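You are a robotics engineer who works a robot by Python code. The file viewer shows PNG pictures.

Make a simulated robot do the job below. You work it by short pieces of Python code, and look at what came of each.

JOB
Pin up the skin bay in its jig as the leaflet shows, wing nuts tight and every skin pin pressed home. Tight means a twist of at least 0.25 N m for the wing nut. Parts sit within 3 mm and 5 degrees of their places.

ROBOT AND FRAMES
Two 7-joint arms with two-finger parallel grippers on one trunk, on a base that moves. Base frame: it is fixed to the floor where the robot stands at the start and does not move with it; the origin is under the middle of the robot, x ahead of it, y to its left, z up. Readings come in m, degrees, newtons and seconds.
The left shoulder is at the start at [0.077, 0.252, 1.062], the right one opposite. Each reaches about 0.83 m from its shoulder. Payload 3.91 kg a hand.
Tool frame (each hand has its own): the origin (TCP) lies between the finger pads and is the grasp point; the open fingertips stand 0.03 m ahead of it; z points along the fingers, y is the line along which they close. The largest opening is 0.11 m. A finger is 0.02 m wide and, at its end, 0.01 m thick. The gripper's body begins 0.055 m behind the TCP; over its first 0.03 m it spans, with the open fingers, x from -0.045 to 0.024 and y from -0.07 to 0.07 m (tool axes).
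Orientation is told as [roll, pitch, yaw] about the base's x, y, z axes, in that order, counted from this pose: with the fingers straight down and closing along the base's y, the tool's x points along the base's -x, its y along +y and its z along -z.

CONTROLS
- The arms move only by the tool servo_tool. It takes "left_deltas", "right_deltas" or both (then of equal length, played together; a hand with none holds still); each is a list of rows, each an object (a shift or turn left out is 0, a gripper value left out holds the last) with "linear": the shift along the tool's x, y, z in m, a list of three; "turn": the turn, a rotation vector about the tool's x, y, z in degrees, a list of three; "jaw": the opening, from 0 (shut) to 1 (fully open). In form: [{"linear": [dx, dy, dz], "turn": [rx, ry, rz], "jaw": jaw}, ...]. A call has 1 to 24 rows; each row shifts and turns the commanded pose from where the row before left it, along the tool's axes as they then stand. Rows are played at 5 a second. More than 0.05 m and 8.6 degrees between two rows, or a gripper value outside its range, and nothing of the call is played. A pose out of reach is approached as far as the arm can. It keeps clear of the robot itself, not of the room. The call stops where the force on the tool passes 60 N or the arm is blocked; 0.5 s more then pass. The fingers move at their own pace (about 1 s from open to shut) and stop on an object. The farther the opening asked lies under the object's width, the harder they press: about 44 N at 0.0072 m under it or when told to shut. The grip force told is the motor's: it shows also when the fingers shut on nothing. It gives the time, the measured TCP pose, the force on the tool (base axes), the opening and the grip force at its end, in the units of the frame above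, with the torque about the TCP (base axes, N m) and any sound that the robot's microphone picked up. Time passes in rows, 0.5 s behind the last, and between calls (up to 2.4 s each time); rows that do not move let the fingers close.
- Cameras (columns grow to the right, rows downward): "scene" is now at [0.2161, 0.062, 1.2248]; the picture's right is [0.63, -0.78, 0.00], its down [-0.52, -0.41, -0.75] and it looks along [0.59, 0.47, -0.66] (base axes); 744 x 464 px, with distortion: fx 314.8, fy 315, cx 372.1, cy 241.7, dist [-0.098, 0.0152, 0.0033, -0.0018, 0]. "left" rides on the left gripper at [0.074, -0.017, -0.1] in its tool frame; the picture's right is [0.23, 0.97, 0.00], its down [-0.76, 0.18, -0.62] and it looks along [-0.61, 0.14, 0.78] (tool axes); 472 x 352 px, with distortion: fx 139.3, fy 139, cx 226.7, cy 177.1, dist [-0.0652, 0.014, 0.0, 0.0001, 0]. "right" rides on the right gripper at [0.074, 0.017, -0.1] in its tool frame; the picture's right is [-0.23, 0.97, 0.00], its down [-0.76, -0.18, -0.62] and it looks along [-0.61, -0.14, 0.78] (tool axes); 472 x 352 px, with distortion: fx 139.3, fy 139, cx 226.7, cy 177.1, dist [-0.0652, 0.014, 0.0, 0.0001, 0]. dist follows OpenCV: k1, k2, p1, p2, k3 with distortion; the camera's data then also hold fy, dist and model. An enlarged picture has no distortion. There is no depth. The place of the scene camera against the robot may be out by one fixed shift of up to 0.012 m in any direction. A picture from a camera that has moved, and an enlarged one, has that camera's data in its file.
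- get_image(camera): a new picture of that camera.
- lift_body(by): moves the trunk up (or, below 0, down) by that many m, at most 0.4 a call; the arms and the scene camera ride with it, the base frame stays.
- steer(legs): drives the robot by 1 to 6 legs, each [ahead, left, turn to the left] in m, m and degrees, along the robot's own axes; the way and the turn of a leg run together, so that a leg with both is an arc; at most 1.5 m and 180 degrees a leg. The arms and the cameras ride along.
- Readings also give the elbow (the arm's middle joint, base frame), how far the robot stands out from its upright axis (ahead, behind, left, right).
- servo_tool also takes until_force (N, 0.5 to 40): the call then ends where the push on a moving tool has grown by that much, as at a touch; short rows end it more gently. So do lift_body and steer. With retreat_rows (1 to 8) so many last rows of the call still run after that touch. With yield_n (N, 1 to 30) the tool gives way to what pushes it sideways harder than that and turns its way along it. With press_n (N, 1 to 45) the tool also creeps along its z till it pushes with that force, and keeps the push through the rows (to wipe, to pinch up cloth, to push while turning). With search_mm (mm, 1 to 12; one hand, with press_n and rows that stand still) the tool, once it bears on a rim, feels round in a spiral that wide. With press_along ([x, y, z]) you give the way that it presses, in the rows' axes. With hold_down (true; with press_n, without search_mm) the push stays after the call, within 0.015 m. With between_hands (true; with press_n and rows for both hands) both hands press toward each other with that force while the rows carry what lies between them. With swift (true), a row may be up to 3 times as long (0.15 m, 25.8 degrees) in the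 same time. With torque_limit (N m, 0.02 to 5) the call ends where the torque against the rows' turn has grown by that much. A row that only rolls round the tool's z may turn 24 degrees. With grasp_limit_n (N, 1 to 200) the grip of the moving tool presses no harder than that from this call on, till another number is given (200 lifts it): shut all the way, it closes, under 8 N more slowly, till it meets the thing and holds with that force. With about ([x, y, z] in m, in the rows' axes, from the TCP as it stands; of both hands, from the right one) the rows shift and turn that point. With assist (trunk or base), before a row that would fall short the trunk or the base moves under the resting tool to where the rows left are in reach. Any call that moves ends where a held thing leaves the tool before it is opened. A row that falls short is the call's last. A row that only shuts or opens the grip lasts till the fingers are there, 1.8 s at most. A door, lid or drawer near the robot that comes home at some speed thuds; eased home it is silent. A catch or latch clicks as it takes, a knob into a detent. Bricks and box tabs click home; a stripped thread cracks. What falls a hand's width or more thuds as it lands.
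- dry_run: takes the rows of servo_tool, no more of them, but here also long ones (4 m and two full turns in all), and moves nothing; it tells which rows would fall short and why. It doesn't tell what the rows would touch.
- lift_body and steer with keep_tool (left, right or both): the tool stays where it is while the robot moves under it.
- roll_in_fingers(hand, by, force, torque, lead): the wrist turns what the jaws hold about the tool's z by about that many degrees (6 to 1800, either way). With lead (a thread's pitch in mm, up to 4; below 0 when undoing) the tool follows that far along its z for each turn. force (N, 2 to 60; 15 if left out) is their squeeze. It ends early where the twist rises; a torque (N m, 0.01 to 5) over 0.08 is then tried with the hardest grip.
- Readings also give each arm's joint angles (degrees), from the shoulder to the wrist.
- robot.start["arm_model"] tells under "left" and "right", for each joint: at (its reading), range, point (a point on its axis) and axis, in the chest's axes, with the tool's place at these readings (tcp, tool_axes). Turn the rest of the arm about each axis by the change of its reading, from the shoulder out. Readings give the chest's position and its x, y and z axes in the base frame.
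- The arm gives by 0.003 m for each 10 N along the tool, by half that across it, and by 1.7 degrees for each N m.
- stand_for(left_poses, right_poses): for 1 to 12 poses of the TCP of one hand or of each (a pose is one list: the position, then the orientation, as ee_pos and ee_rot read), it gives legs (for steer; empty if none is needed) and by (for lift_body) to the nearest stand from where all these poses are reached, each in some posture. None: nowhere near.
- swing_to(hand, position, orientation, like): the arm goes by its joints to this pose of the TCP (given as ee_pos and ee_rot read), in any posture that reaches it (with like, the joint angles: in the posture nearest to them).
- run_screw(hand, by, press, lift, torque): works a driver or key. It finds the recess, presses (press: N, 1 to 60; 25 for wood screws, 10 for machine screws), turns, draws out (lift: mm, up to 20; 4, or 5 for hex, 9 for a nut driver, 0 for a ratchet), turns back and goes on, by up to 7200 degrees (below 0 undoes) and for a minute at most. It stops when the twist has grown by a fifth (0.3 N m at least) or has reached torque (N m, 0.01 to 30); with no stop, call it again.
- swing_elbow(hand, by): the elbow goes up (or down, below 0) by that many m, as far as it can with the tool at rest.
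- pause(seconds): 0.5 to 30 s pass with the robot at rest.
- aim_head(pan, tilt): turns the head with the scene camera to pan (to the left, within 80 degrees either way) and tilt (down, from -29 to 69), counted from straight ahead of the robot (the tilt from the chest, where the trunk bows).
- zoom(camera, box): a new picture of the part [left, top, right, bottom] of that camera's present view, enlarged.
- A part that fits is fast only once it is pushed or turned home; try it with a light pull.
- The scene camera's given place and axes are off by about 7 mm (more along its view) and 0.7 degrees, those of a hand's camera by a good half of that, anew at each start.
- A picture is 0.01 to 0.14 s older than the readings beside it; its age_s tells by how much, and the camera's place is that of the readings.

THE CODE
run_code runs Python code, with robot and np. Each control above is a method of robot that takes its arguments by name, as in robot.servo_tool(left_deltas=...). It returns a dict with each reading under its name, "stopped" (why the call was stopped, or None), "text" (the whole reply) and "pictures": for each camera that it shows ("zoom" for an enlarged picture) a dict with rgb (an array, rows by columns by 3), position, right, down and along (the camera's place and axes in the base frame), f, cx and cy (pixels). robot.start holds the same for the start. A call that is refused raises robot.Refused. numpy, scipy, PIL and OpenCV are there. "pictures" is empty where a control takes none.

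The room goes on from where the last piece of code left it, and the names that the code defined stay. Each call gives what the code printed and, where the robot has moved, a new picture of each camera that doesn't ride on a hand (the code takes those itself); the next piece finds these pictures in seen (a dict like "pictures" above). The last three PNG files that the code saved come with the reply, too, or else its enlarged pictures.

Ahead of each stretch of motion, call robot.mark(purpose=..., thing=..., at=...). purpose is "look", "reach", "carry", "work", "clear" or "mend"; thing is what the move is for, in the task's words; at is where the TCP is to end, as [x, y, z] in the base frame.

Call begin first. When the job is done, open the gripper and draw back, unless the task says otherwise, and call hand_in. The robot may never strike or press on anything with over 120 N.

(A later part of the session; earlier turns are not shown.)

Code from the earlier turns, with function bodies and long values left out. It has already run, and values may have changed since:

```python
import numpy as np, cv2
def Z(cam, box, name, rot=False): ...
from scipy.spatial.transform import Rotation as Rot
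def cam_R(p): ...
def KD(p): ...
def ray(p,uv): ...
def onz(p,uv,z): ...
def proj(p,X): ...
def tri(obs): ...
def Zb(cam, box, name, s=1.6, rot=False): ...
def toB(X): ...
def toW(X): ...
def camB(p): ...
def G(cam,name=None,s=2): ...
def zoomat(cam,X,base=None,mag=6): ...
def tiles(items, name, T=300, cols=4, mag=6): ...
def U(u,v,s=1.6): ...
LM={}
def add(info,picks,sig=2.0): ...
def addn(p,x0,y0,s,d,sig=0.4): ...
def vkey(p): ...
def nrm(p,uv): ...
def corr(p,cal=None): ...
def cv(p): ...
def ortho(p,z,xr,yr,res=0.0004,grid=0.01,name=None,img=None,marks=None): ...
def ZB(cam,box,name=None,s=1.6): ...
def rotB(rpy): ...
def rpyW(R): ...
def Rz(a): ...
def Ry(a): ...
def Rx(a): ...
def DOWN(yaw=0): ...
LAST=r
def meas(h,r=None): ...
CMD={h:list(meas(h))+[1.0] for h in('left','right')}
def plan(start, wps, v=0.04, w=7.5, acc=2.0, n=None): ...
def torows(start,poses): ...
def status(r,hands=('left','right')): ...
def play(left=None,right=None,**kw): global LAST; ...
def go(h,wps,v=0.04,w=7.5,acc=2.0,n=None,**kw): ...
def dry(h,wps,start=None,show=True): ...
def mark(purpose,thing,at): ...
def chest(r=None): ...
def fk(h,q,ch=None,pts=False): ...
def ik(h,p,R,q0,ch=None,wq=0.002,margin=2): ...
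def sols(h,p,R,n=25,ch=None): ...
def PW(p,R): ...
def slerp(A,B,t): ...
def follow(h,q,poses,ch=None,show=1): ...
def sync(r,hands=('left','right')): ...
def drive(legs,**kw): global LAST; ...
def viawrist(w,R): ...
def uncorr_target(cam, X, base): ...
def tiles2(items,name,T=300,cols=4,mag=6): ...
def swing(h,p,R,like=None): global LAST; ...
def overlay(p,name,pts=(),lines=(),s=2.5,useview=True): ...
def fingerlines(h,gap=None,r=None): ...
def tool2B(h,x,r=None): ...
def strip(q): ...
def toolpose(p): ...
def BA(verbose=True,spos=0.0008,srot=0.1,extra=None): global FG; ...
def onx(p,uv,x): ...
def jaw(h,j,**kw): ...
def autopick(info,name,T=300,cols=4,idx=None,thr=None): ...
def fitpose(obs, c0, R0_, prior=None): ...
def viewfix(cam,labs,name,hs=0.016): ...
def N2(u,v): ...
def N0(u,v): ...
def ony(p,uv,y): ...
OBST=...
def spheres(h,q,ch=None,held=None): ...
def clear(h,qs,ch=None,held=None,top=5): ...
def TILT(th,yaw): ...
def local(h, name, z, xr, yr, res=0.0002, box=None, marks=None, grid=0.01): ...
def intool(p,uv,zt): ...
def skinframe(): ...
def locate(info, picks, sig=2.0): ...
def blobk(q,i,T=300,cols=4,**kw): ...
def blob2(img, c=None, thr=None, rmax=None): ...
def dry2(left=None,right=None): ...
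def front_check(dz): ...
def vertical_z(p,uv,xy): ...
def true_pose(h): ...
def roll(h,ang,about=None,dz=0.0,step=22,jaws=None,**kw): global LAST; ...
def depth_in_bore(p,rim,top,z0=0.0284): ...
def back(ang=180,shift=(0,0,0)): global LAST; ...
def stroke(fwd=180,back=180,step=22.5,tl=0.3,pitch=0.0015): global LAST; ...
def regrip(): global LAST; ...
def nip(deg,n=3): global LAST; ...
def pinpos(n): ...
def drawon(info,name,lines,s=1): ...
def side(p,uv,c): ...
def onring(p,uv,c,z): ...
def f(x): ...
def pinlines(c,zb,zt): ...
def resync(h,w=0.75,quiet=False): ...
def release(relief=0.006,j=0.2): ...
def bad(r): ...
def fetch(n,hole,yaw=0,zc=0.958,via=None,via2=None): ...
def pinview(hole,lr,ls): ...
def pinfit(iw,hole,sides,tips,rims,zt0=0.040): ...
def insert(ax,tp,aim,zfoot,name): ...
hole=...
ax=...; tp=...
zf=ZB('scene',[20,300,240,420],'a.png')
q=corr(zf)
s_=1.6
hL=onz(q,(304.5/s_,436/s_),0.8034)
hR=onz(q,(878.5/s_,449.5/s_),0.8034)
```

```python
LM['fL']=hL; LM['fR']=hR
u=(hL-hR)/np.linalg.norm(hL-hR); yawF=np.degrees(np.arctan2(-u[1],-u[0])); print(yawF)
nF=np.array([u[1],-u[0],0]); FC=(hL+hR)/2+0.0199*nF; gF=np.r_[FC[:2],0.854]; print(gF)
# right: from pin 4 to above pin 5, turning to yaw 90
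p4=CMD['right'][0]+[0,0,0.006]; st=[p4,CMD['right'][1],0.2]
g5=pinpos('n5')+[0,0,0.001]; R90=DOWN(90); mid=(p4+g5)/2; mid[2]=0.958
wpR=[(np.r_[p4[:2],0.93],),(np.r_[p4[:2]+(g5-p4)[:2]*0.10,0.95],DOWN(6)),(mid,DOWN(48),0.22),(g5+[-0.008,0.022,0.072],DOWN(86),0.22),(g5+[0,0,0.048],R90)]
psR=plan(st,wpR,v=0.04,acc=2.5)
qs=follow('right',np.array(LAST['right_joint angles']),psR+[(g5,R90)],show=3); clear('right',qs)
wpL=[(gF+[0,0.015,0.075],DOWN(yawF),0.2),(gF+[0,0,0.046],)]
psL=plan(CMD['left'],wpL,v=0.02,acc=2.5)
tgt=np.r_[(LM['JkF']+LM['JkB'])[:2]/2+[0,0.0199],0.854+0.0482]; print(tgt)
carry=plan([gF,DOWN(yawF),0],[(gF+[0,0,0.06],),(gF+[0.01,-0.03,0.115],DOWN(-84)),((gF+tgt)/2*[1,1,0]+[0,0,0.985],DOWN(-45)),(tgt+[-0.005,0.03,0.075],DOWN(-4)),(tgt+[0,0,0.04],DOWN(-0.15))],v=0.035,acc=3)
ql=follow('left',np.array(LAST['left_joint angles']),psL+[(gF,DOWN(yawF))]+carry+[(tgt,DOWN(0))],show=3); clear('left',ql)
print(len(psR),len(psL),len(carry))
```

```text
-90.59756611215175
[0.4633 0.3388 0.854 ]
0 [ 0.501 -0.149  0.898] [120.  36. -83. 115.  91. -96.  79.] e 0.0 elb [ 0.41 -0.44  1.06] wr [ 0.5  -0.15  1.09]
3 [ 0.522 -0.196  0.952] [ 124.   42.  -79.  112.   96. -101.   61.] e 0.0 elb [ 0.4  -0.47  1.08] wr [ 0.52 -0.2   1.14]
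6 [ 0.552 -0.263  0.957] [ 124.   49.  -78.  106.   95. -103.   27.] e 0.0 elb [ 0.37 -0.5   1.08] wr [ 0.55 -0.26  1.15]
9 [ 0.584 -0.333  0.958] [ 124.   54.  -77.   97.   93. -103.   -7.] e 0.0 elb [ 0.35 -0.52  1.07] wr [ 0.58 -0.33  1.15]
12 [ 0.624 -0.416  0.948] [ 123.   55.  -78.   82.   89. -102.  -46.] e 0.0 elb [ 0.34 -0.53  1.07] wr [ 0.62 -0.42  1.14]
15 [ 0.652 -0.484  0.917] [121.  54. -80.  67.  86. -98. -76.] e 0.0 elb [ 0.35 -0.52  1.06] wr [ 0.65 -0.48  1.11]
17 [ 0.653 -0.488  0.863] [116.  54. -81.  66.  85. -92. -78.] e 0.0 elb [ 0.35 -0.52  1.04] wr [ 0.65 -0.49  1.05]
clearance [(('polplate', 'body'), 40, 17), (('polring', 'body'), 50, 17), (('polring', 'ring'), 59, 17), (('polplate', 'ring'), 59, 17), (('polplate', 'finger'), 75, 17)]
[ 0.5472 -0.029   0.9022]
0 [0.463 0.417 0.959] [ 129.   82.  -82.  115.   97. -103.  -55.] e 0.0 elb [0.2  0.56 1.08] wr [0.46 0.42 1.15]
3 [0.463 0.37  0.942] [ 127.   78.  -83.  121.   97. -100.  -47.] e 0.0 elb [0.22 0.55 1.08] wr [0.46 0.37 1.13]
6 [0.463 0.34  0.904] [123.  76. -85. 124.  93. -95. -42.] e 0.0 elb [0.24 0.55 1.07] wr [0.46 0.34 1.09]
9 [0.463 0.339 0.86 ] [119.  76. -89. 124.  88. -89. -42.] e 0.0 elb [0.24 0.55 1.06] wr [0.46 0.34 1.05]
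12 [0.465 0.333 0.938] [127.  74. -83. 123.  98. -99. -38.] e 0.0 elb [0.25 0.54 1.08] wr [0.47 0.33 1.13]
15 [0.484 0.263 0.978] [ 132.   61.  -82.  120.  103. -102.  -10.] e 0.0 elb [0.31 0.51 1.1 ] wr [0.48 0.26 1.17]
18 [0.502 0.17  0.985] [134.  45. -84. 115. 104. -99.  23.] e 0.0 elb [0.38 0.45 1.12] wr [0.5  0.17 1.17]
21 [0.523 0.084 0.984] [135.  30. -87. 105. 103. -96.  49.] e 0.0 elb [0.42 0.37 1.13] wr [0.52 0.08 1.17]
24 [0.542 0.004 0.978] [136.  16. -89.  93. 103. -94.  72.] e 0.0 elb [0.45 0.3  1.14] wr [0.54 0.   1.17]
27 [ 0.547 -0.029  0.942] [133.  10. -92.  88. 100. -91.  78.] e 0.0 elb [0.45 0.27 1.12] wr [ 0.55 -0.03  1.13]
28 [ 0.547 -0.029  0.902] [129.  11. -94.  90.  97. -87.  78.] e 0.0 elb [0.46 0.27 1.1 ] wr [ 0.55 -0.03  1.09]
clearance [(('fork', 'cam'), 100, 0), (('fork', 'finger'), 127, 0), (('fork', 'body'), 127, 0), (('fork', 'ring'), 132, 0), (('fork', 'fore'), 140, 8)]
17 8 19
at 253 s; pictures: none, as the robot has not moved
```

```python
mark("clear","skin pin 4",p4); r=release()
if not bad(r):
    psR=plan(CMD['right'],wpR,v=0.04,acc=2.5); psL=plan(CMD['left'],wpL,v=0.02,acc=2.5)
    psL=[tuple(CMD['left'])]*(len(psR)-len(psL))+psL
    if dry2(left=psL,right=psR):
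        mark("reach","frame",gF); r=play(left=psL,right=psR)
        if not bad(r):
            resync('left')
            iw=tiles2([('left','web',gF+[0,0,0.015],0.035),('scene','web',gF+[0,0,0.015],0.04)],'b.png',T=600,cols=2)
            it=tiles2([('left','fL',None,0.012),('left','fR',None,0.012),('scene','fL',None,0.012),('scene','fR',None,0.012)],'a.png')
            pk=autopick(it,'a.png'); print(pk)
```

```text
t 253.8 stopped: None
right pos [ 0.4995 -0.1482  0.891 ] -cmd [-1.6  0.3  0.3] rot-cmd [-0.1 -0.2 -0. ] F [ 0.8 -0.4  0.8] M [ 0.01 -0.02 -0.02] gap 0.0224 grip 0.0 q [119.2, 36.5, -83.3, 115.8, 89.7, -95.5, 79.3] elb [ 0.416 -0.445  1.05 ]
  > right joints allow a turn about the tool's z of: [90.0, -250.0]
  > stops so far: 1
17 every row is in reach
t 258.6 stopped: None
left pos [0.4626 0.3401 0.9017] -cmd [-0.6  1.3  1.7] rot-cmd [0.2 0.2 0.2] F [ 0.2 -0.2 -0.2] M [ 0.    0.   -0.01] gap 0.0222 grip 0.0 q [120.8, 75.5, -84.3, 123.8, 92.4, -94.3, -42.2] elb [0.237 0.55  1.064]
right pos [ 0.6532 -0.4892  0.9105] -cmd [-0.2 -0.7 -0.5] rot-cmd [-0.1 -0.1  0.2] F [-0.2 -0.2  1.5] M [ 0.   -0.01  0.03] gap 0.0235 grip 0.0 q [118.7, 53.8, -78.0, 65.7, 84.3, -97.7, -78.6] elb [ 0.348 -0.52   1.061]
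  > left joints allow a turn about the tool's z of: [130.0, -210.0]
  > right joints allow a turn about the tool's z of: [250.0, -90.0]
  > stops so far: 1
resync [-0.8  1.2  1.3]
{0: (np.float64(144.91483377575526), np.float64(185.63133611427125)), 2: (np.float64(748.3812145682939), np.float64(148.41449488152043)), 3: (np.float64(1044.930416512174), np.float64(146.5984427141268))}
at 259 s; pictures: scene, b.png, a.png
```

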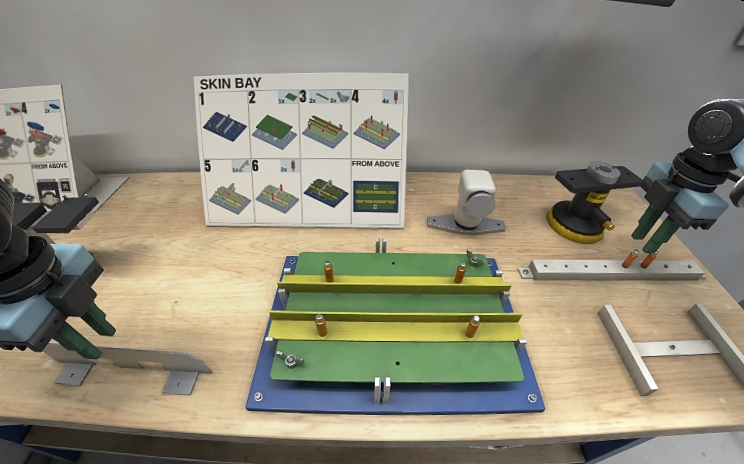

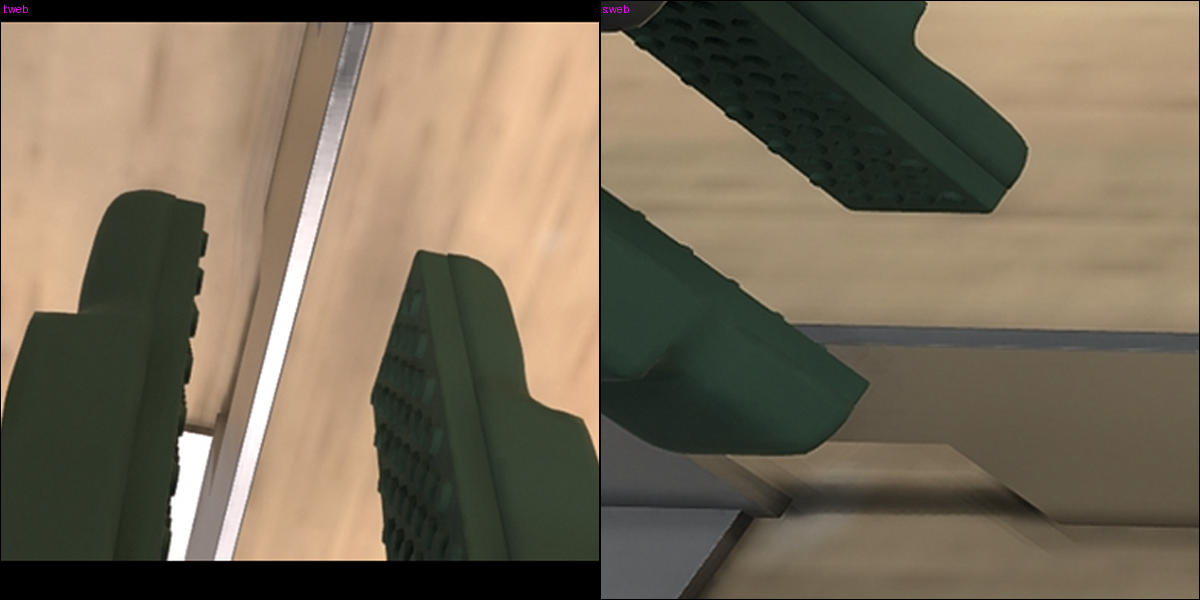

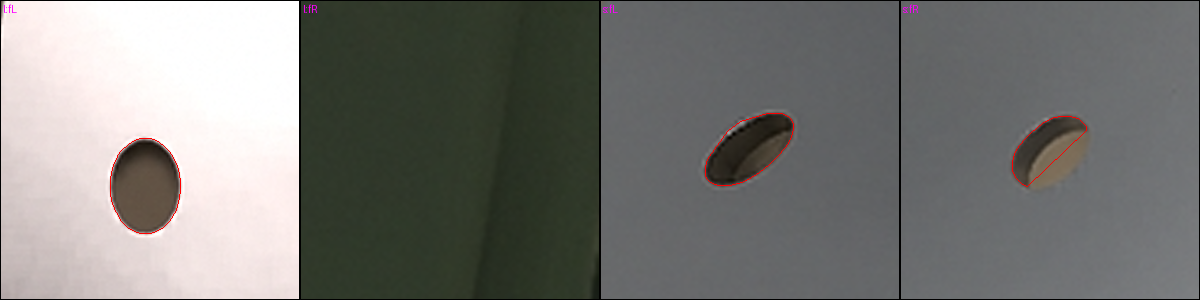

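```python
tp,tR=toolpose(iw[0])
for uv in [(357,25),(291,292),(226,555)]:
    X=onz(corr(iw[0]),uv,0.859); print(X.round(4),(tR.T@(X-tp)*1000).round(1))
X=onz(corr(it[0]),pk[0],0.8034); print(X,LM['fL'],(tR.T@(X-tp)*1000).round(1)); print(tp,CMD['left'][0])
```

```text
[0.4632 0.3676 0.859 ] [27.7  0.8 42. ]
[0.4631 0.3344 0.859 ] [-5.5  0.9 42. ]
[0.4629 0.2904 0.859 ] [-49.5   1.   42. ]
[0.4443 0.4231 0.8034] [0.4443 0.4253 0.8034] [ 83.1 -18.3  97.7]
[0.4624 0.3399 0.901 ] [0.4627 0.3397 0.901 ]
at 259 s; pictures: none, as the robot has not moved
```

```python
g=gF+[0.0002,-0.001,0]
r=go('left',[(g+[0,0,0.025],),(g,)],v=0.012)
if not bad(r) and np.linalg.norm(r['left_ft_force'])<3:
    r=jaw('left',0.0)
    it=tiles2([('left','fL',None,0.012),('left','fR',None,0.012),('scene','fL',None,0.012),('scene','fR',None,0.012)],'a.png')
    pk=autopick(it,'a.png'); print(pk); G('left','b.png')
```

```text
t 260.0 stopped: None
left pos [0.4638 0.3379 0.8535] -cmd [ 0.4  0.1 -0.5] rot-cmd [0.3 0.3 0.2] F [0.1 0.4 0.3] M [ 0.03 -0.01  0.01] gap 0.0222 grip 0.1 q [115.0, 74.9, -86.7, 123.6, 86.7, -88.5, -41.9] elb [0.238 0.55  1.055]
  > left joints allow a turn about the tool's z of: [130.0, -210.0]
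  > stops so far: 1
t 260.6 stopped: None
left pos [0.4638 0.3379 0.8536] -cmd [ 0.4  0.1 -0.4] rot-cmd [0.3 0.3 0.2] F [-0.4 -0.2  0.6] M [ 0.01 -0.02 -0.01] gap 0.0027 grip 44.4 q [115.0, 74.9, -86.7, 123.6, 86.7, -88.5, -42.0] elb [0.238 0.55  1.055]
  > left joints allow a turn about the tool's z of: [130.0, -210.0]
  > stops so far: 1
{0: (np.float64(146.98729533864184), np.float64(184.0599743520921)), 2: (np.float64(748.1122197585612), np.float64(146.5379403794038)), 3: (np.float64(1047.1959048479373), np.float64(139.77127371273713))}
at 261 s; pictures: scene, a.png, b.png
```

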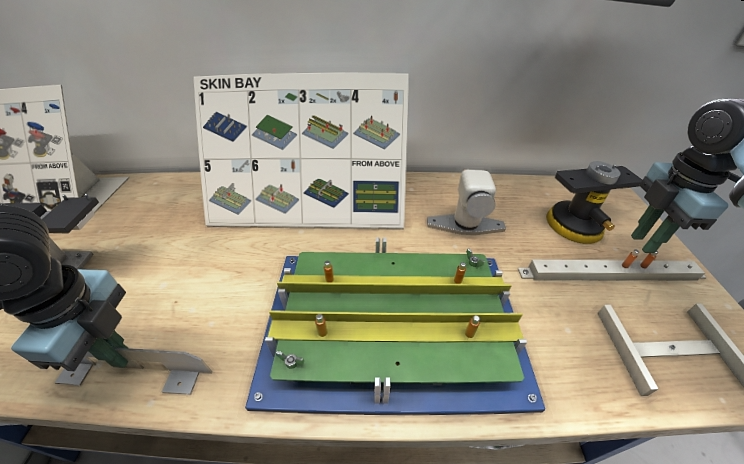

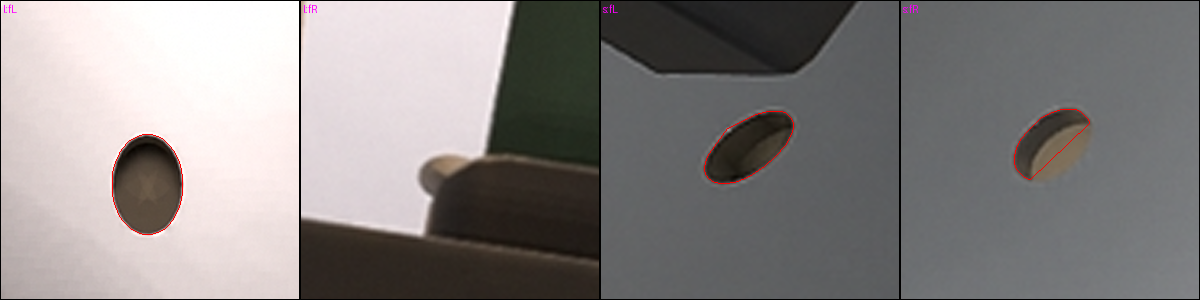

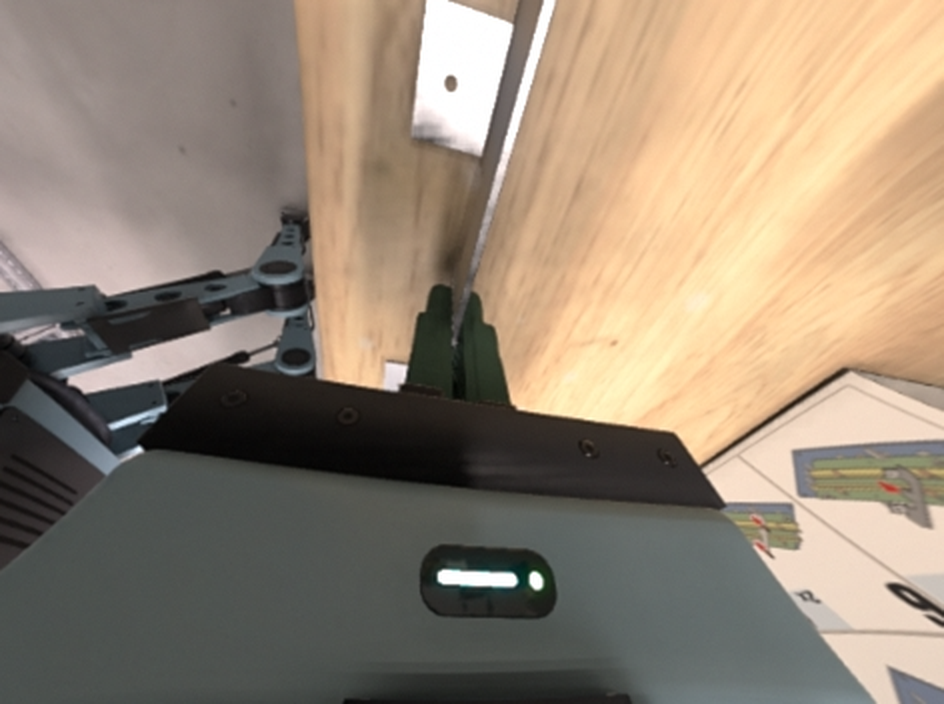

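```python
FREF=(it[0],pk[0]); tpg,tRg=toolpose(it[0]); Xh=onz(corr(it[0]),pk[0],0.8034); FIN=tRg.T@(Xh-tpg); print('hole in tool',FIN*1000, 'tool',tpg)
g=CMD['left'][0].copy()
tgt=np.r_[(LM['JkF']+LM['JkB'])[:2]/2+[0.0008,0.0199],g[2]+0.0482]
carry=plan(CMD['left'],[(g+[0,0,0.05],),(g+[0.01,-0.03,0.110],DOWN(-84)),((g+tgt)/2*[1,1,0]+[0,0,0.982],DOWN(-45)),(tgt+[-0.004,0.022,0.070],DOWN(-3)),(tgt+[0,0,0.036],DOWN(-0.15))],v=0.035,acc=3)
if dry2(left=carry):
    mark("carry","frame",tgt); r=play(left=carry)
    if not bad(r):
        zs=ZB('scene',[300,215,480,420],'a.png'); G('left','b.png')
```

```text
hole in tool [ 85.8197 -19.9219  51.9221] tool [0.4642 0.3374 0.8552]
19 every row is in reach
t 264.7 stopped: None
left pos [ 0.5487 -0.0287  0.9386] -cmd [0.7 0.3 0.4] rot-cmd [ 0.1 -0.   0.2] F [-0.9  0.1 -2. ] M [-0.    0.03 -0.02] gap 0.0027 grip 44.0 q [131.2, 10.2, -90.5, 88.3, 98.9, -91.5, 77.9] elb [0.454 0.264 1.119]
  > left joints allow a turn about the tool's z of: [250.0, -120.0]
  > stops so far: 1
at 265 s; pictures: scene, a.png, b.png
```

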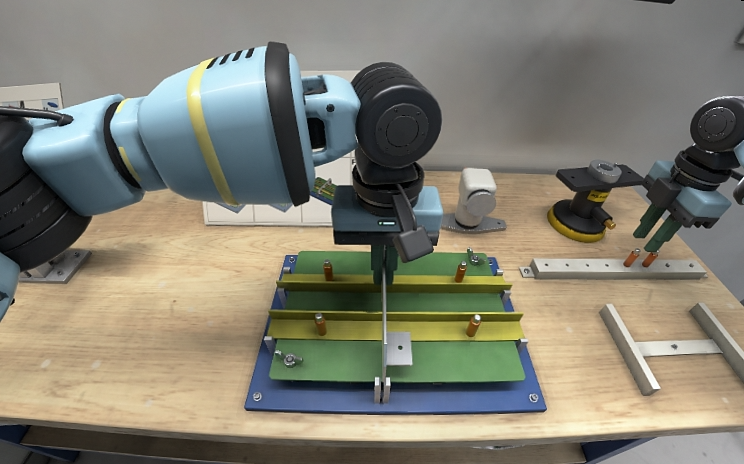

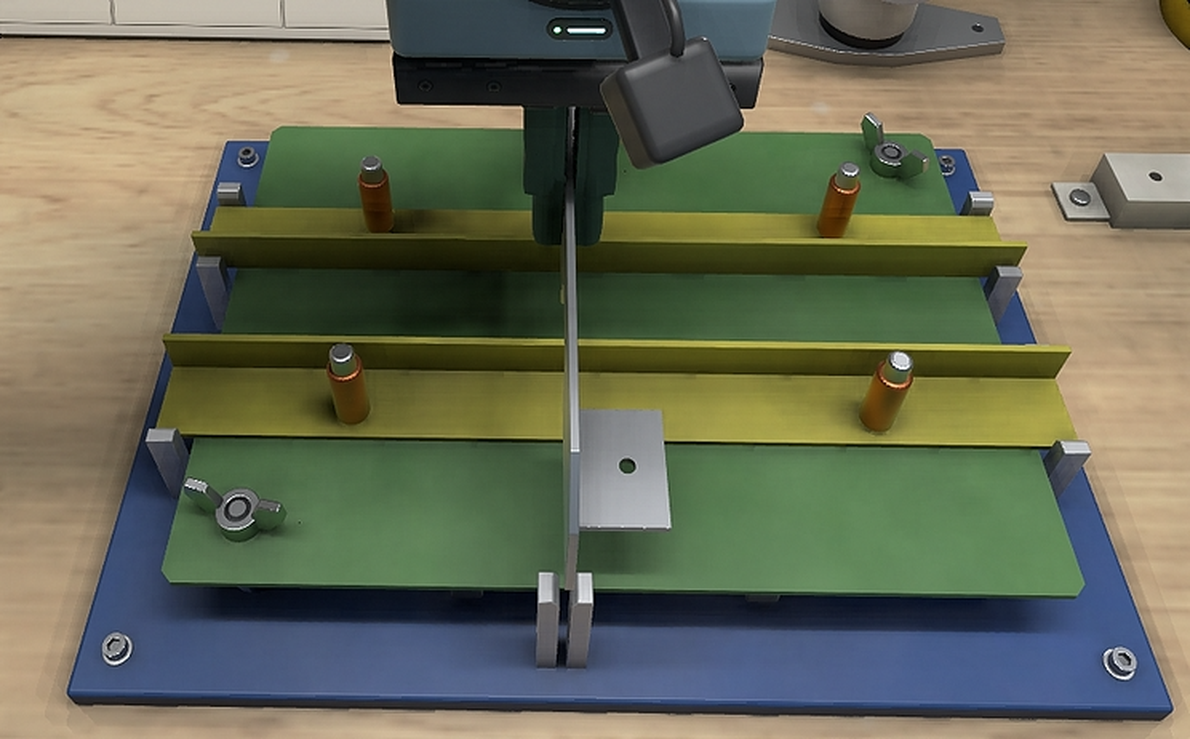

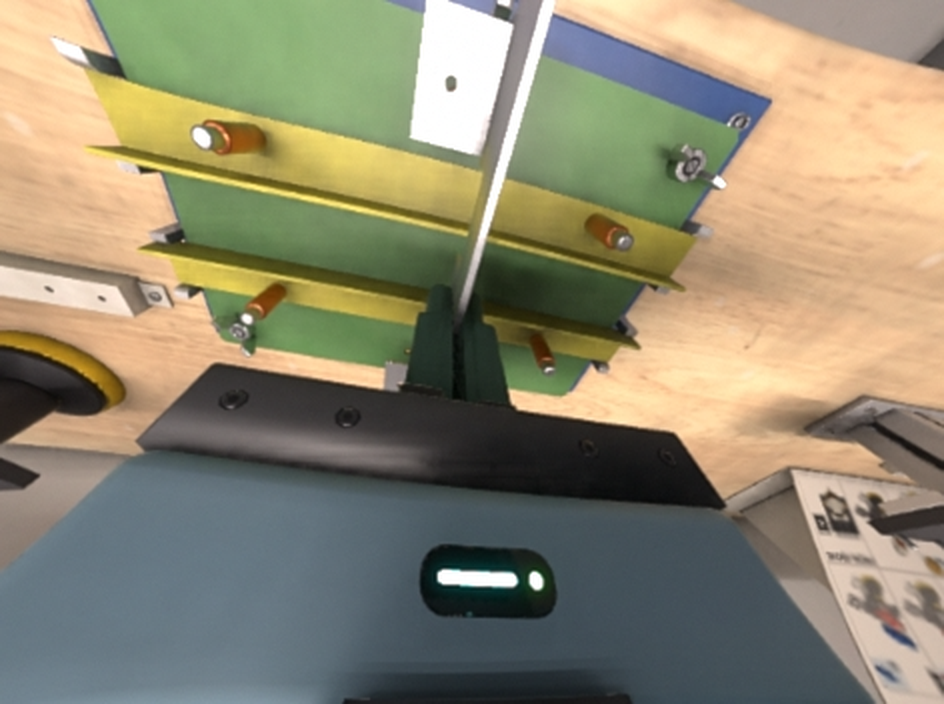

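```python
tp,tR=toolpose(G('left')); Xf=tp+tR@FIN; print(Xf,LM['JkF'])
it=tiles2([('left','fh',Xf,0.012),('left','cFL',None,0.012),('left','sL',None,0.012),('left','JkB',None,0.015),
           ('scene','fh',Xf,0.012),('scene','cFL',None,0.012),('scene','cFR',None,0.012),('scene','sL',None,0.012),
           ('scene','sR',None,0.012),('scene','cBL',None,0.012),('left','sR',None,0.012),('scene','slot',np.array([0.425,-0.029,0.878]),0.02)],'a.png')
pk=autopick(it,'a.png',idx=[0,4]); print(pk)
```

```text
[ 0.4629 -0.0485  0.8861] [ 0.4611 -0.0487  0.8483]
{0: (np.float64(149.34507552694905), np.float64(150.89869821112754)), 4: (np.float64(158.3896996474316), np.float64(454.4590529745169))}
at 265 s; pictures: a.png
```

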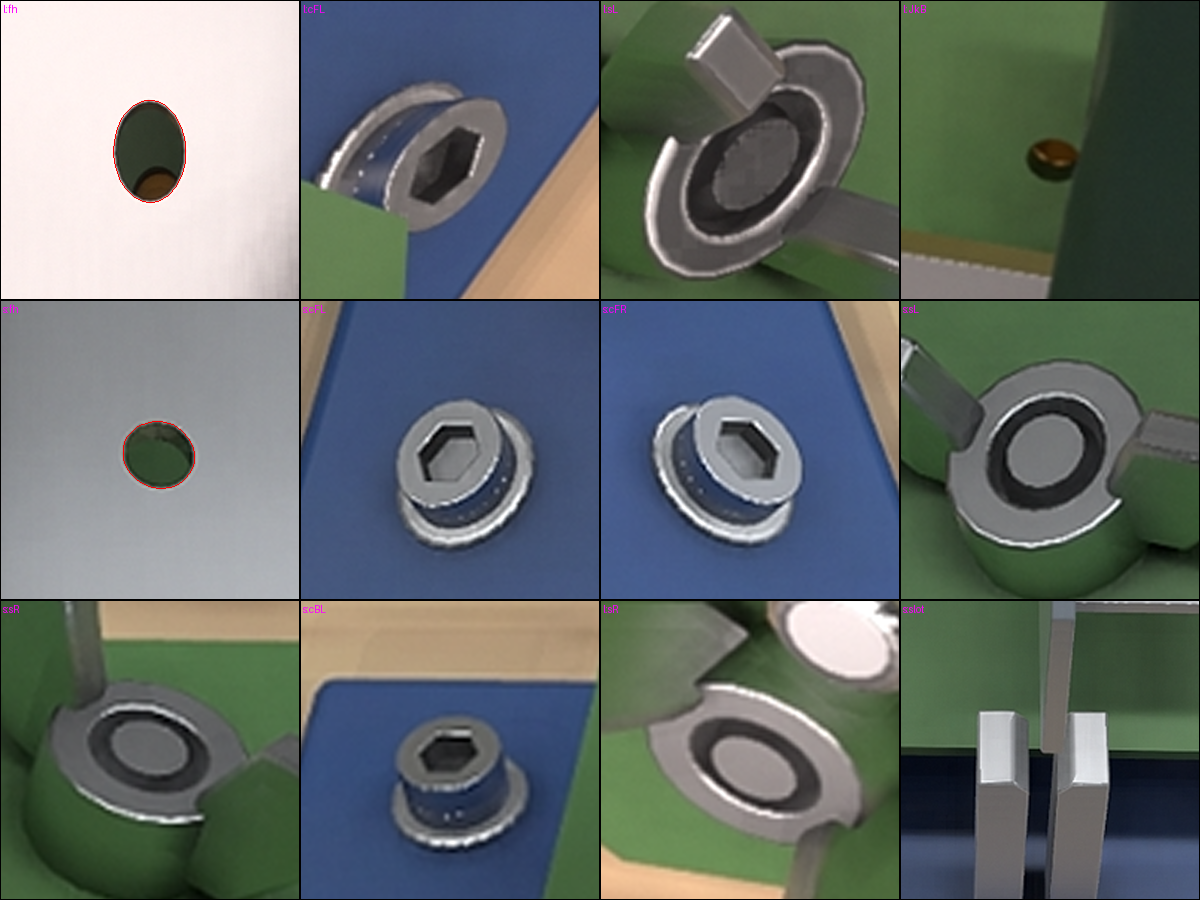

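```python
locate(it,{1:(444,165),2:(757,163),3:(1053,160),10:(754,768)})
locate(it,{5:(448,451),6:(748,450),7:(1046,451),8:(149,747),9:(448,750)})
Xf,e=tri([(cv(it[0]),pk[0]),(cv(it[4]),pk[4])]); print(Xf,e,(Xf-LM['JkF'])*1000)
tp,tR=true_pose('left'); print(tp,np.degrees(Rot.from_matrix(tR@DOWN(0).T).as_rotvec()),(tp+tR@FIN-LM['JkF'])*1000, CMD['left'][0])
print('grasp rot',np.degrees(Rot.from_matrix(tRg@DOWN(yawF).T).as_rotvec()))
Xb=Xf+[0.1722,-0.0004,0]
iw=tiles2([('left','bh',Xb+[-0.008,-0.003,0],0.022),('left','webF',np.array([0.46,-0.029,0.94]),0.02),('left','webM',np.array([0.52,-0.029,0.94]),0.02),
           ('scene','webF',np.array([0.44,-0.029,0.935]),0.018),('scene','webM',np.array([0.56,-0.029,0.94]),0.02),('scene','foot',Xf,0.03)],'b.png',T=400,cols=3)
```

```text
view left [-1.1 -0.7  0. ] [0.09 0.12 0.1 ] res [ 1.6 -0.  -2.3 -0.1  1.1  0.9 -0.4 -0.7]
view scene [ 0.6 -0.2  0.2] [-0.04 -0.04  0.03] res [-0.2 -0.1  0.4 -0.1  0.5 -0.1 -0.3  0.5 -0.3 -0.2]
[ 0.4625 -0.0494  0.8864] [0.0, 0.0] [ 1.3603 -0.6875 38.1451]
[ 0.5481 -0.0296  0.9378] [ 0.2109 -0.0824  0.0228] [ 1.2169 -0.6387 37.4272] [ 0.548  -0.029   0.9382]
grasp rot [0.0071 0.3785 0.252 ]
at 265 s; pictures: b.png
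```

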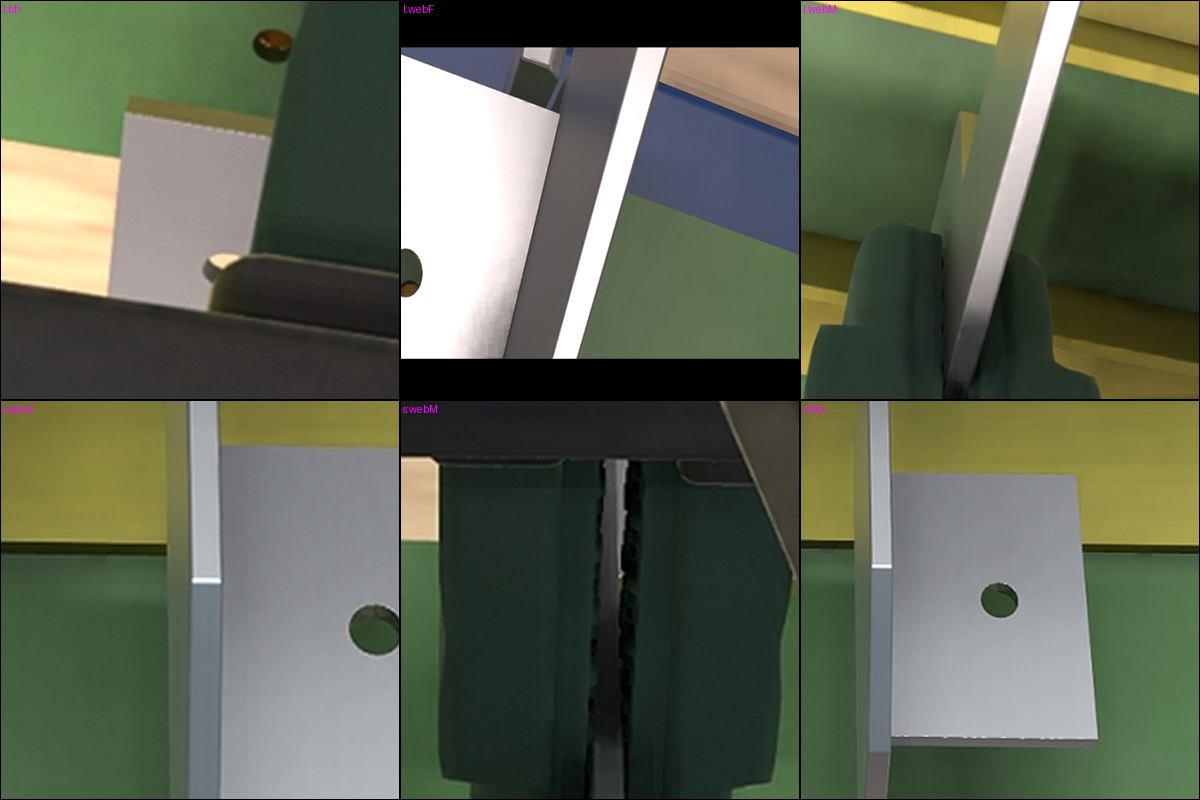

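```python
q=cv(iw[0]); o,d=ray(q,(226,268))
from scipy.optimize import brentq
t=brentq(lambda t:np.linalg.norm(o+t*d-Xf)-0.1723,0.2,0.45); Xb=o+t*d; print(Xb,(Xb-LM['JkB'])*1000)
zt=Xf[2]+0.0556
for i,uv in [(1,(651,50)),(1,(566,355)),(2,(1064,3)),(2,(961,380))]: print('hand',onz(cv(iw[i]),uv,zt).round(4))
for i,uv in [(3,(205,581)),(3,(203,402)),(4,(616,462)),(4,(608,795))]: print('scene',onz(cv(iw[i]),uv,zt).round(4))
for uv in [(1027,780),(1058,780)]: print('slot',vertical_z(cv(it[11]),uv,(0.42,-0.029)).round(4))
print('webend',vertical_z(cv(it[11]),(1052,751),(0.4225,-0.029)).round(4))
```

```text
[ 0.6348 -0.0496  0.8867] [ 1.4798 -0.5665 38.5171]
hand [ 0.4507 -0.0295  0.942 ]
hand [ 0.4714 -0.0294  0.942 ]
hand [ 0.5    -0.0295  0.942 ]
hand [ 0.5396 -0.0292  0.942 ]
scene [ 0.4382 -0.0295  0.942 ]
scene [ 0.4559 -0.0297  0.942 ]
scene [ 0.5776 -0.0311  0.942 ]
scene [ 0.5327 -0.0296  0.942 ]
slot [ 0.4202 -0.0261  0.8805]
slot [ 0.4199 -0.0301  0.8813]
webend [ 0.4225 -0.0293  0.8842]
at 265 s; pictures: none, as the robot has not moved
```

```python
c=CMD['left'][0].copy(); p0=c+[-0.0014,0.0007,0]; H=0.0353
mark("carry","frame",p0-[0,0,H])
r=go('left',[(p0+[0,0,-0.003],),(p0+[0,0,-H+0.004],)],v=0.005,acc=1.5,until_force=6)
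if not r['stopped']:
    tp,tR=toolpose(G('left')); Xf=tp+tR@FIN
    it=tiles2([('left','fh',Xf,0.012),('left','cFL',None,0.012),('left','sL',None,0.012),('left','sR',None,0.012),
           ('scene','fh',Xf,0.012),('scene','cFL',None,0.012),('scene','cFR',None,0.012),('scene','slot',np.array([0.425,-0.029,0.868]),0.02)],'a.png')
    pk=autopick(it,'a.png',idx=[0,4]); print(pk)
```

```text
t 266.6 stopped: None
left pos [ 0.5468 -0.0287  0.9059] -cmd [ 0.2 -0.4 -1. ] rot-cmd [ 0.1 -0.   0.1] F [ 0.2  0.4 -0.8] M [-0.01 -0.01  0.01] gap 0.0027 grip 43.8 q [129.3, 10.7, -93.1, 89.8, 97.0, -88.3, 78.5] elb [0.457 0.265 1.102]
  > left joints allow a turn about the tool's z of: [250.0, -90.0]
  > stops so far: 1
{0: (np.float64(148.41855542816828), np.float64(150.7591498368463)), 4: (np.float64(148.41487524820857), np.float64(456.7924112924113))}
at 267 s; pictures: scene, a.png
```

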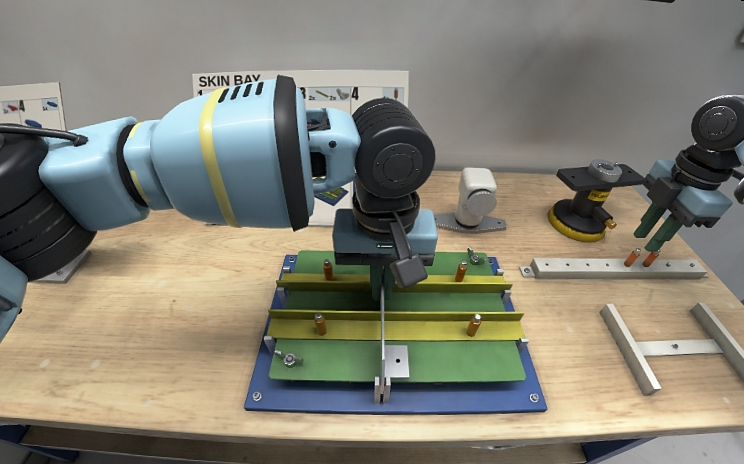

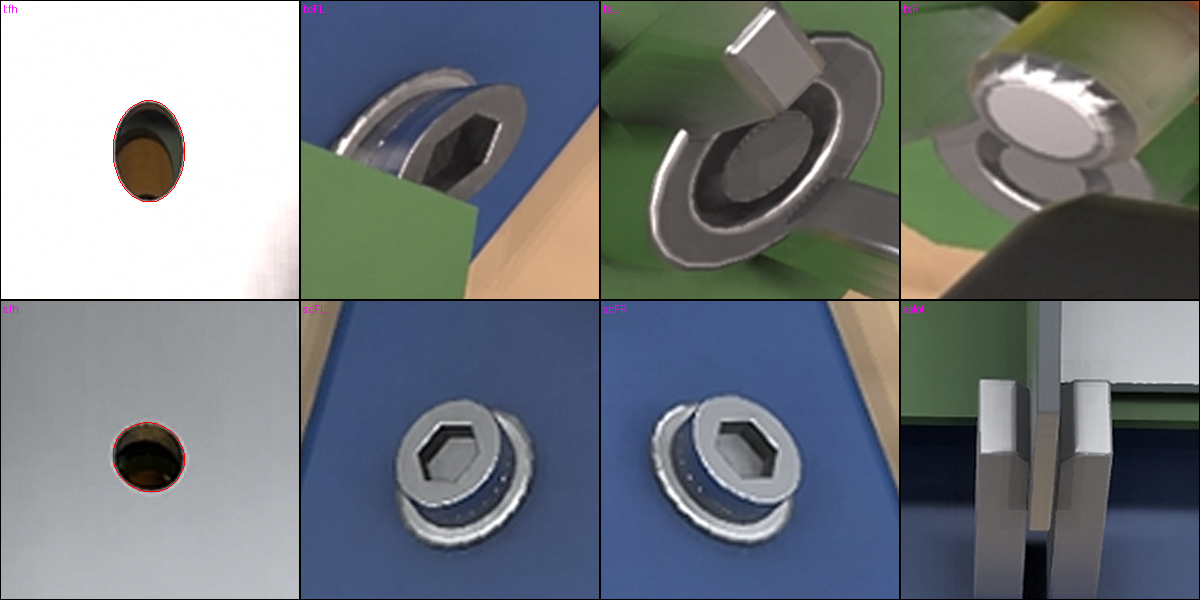

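```python
locate(it,{1:(461,155),2:(769,158),3:(1043,170)})
locate(it,{5:(448,451),6:(747,450)})
Xf,e=tri([(cv(it[0]),pk[0]),(cv(it[4]),pk[4])]); print(Xf,e,(Xf-LM['JkF'])*1000)
```

```text
view left [-1. -1.  1.] [0.09 0.12 0.1 ] res [ 1.3  0.6 -1.5 -0.7  0.1 -0.1]
view scene [ 0.1 -0.1 -0.1] [0.   0.02 0.  ] res [-0. -0.  0.  0.]
[ 0.4608 -0.0485  0.8542] [0.3, 0.3] [-0.2747  0.236   5.9223]
at 267 s; pictures: none, as the robot has not moved
```

```python
c=CMD['left'][0].copy()
r=go('left',[(c+[0.0002,-0.0002,-0.0045],)],v=0.002,acc=0.5,until_force=6)
```

```text
t 267.5 stopped: None
left pos [ 0.5473 -0.0272  0.9021] -cmd [ 0.5  1.3 -0.3] rot-cmd [0.1 0.1 0.1] F [0.3 0.  0.6] M [-0.04  0.14 -0.01] gap 0.0027 grip 43.7 q [128.9, 10.7, -93.3, 89.8, 96.6, -88.0, 78.5] elb [0.458 0.267 1.102]
  > left joints allow a turn about the tool's z of: [250.0, -90.0]
  > stops so far: 1
at 268 s; pictures: scene
```

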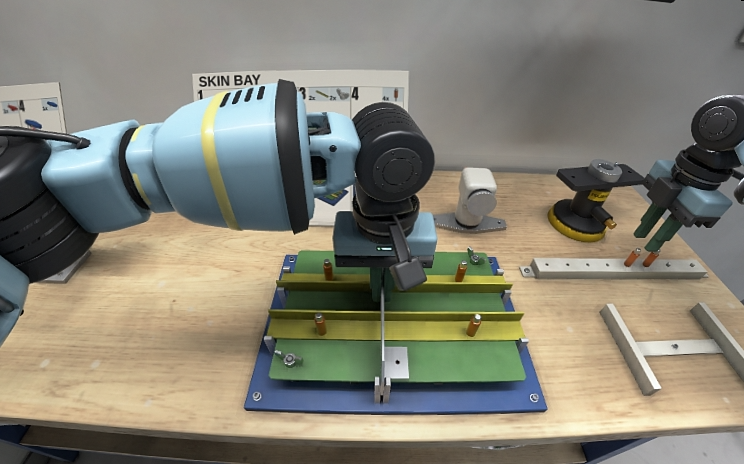

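```python
Xf=LM['JkF']+[0,0,0.003]
it=tiles2([('left','fh',Xf,0.012),('left','cFL',None,0.012),('left','sL',None,0.012),('left','bh',LM['JkB']+[-0.008,-0.003,0.003],0.022),
           ('scene','fh',Xf,0.012),('scene','cFL',None,0.012),('scene','cFR',None,0.012),('scene','foot',Xf+[-0.015,0,0],0.025)],'a.png')
pk=autopick(it,'a.png',idx=[0,4]); print(pk)
```

```text
{0: (np.float64(170.38585104175928), np.float64(167.45158708989064)), 4: (np.float64(140.4554822575777), np.float64(457.523088863019))}
at 268 s; pictures: a.png
```

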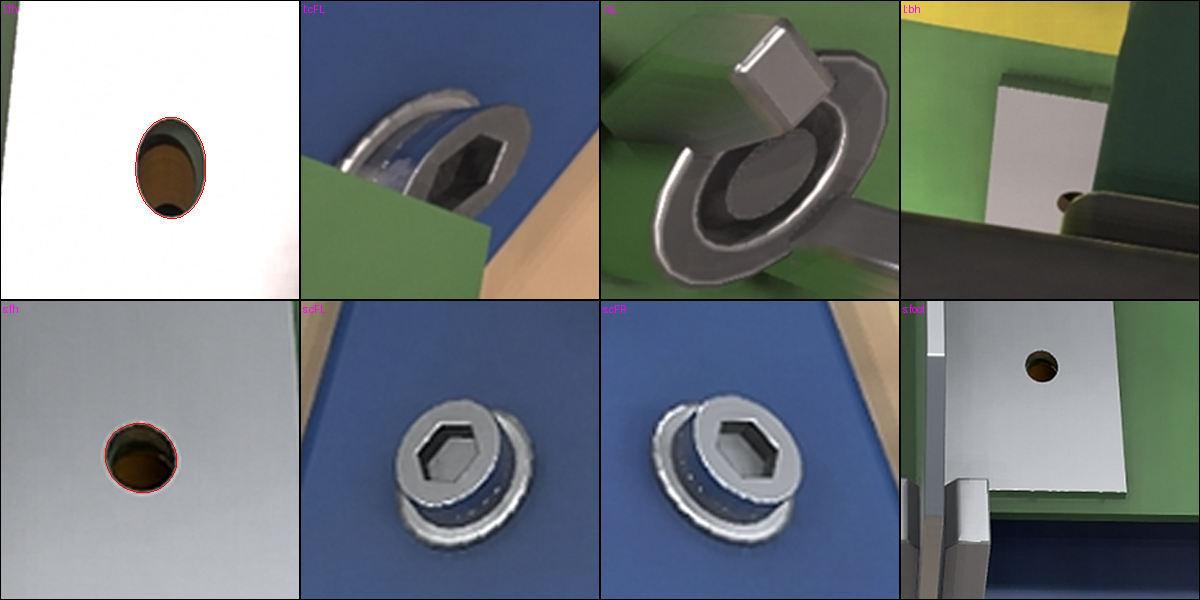

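```python
locate(it,{1:(466,174),2:(773,178)}); locate(it,{5:(448,451),6:(747,450)})
Xf,e=tri([(cv(it[0]),pk[0]),(cv(it[4]),pk[4])]); print(Xf,e,(Xf-LM['JkF'])*1000)
c=CMD['left'][0].copy(); RL=CMD['left'][1]
rest=np.array([0.45,0.30,1.0])
psL=plan([c,RL,0.18],[(c+[0,0,0.05],),(c+[-0.008,0.035,0.085],DOWN(-5)),(rest,DOWN(-50))],v=0.04,acc=2.5)
ql=follow('left',np.array(LAST['left_joint angles']),psL,show=4); clear('left',ql)
mark("clear","frame",rest)
r=jaw('left',0.18)
if not bad(r) and dry2(left=psL):
    r=play(left=psL)
    if not bad(r):
        it=tiles2([('scene','fF',LM['JkF']+[0,0,0.003],0.012),('scene','fB',LM['JkB']+[0,0,0.003],0.012),('scene','cFL',None,0.012),('scene','cFR',None,0.012),
           ('scene','sL',None,0.012),('scene','sR',None,0.012),('right','n5',None,0.015),('right','n6',None,0.015)],'a.png')
        pk=autopick(it,'a.png',idx=[0,1]); print(pk); zs=ZB('scene',[300,215,480,420],'b.png')
```

```text
view left [-1.7 -2.   0.2] [0.07 0.03 0.05] res [ 1.2  1.  -1.4 -1.3]
view scene [ 0.1 -0.1 -0.1] [0.   0.02 0.  ] res [-0. -0.  0.  0.]
[ 0.4606 -0.0484  0.851 ] [0.3, 0.3] [-0.4907  0.2644  2.766 ]
0 [ 0.547 -0.028  0.91 ] [130.  11. -93.  90.  97. -89.  78.] e 0.0 elb [0.46 0.27 1.1 ] wr [ 0.55 -0.03  1.1 ]
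4 [0.528 0.048 0.992] [136.  23. -86. 100. 104. -97.  65.] e 0.0 elb [0.43 0.34 1.14] wr [0.53 0.05 1.18]
8 [0.484 0.198 0.999] [ 135.   50.  -82.  118.  106. -102.   34.] e 0.0 elb [0.36 0.47 1.12] wr [0.48 0.2  1.19]
12 [0.45 0.3  1.  ] [ 135.   69.  -79.  124.  107. -106.    8.] e 0.0 elb [0.27 0.53 1.1 ] wr [0.45 0.3  1.19]
clearance [(('white', 'body'), 159, 0), (('fork', 'fore'), 165, 8), (('white', 'ring'), 189, 0), (('white', 'finger'), 201, 0), (('leaflet', 'body'), 204, 0)]
t 268.1 stopped: None
left pos [ 0.5473 -0.0272  0.9019] -cmd [ 0.5  1.3 -0.5] rot-cmd [ 0.   0.2 -0. ] F [ 0.5 -0.5 -0.9] M [-0.01 -0.03  0.  ] gap 0.0195 grip 0.1 q [128.9, 10.7, -93.3, 89.7, 96.7, -88.1, 78.4] elb [0.456 0.265 1.101]
  > left joints allow a turn about the tool's z of: [250.0, -90.0]
  > stops so far: 1
13 every row is in reach
t 271.0 stopped: None
left pos [0.4505 0.2991 1.0003] -cmd [ 0.5 -0.9  0.3] rot-cmd [0.1 0.1 0.1] F [-0.   0.4  0.2] M [-0.04 -0.04  0.  ] gap 0.0195 grip 0.0 q [133.4, 68.4, -79.0, 124.0, 106.0, -105.3, 8.0] elb [0.27  0.534 1.099]
  > left joints allow a turn about the tool's z of: [180.0, -160.0]
  > stops so far: 1
{0: (np.float64(141.4333591131735), np.float64(159.52530720976196)), 1: (np.float64(439.2141891891892), np.float64(157.46435810810812))}
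at 271 s; pictures: scene, a.png, b.png
```

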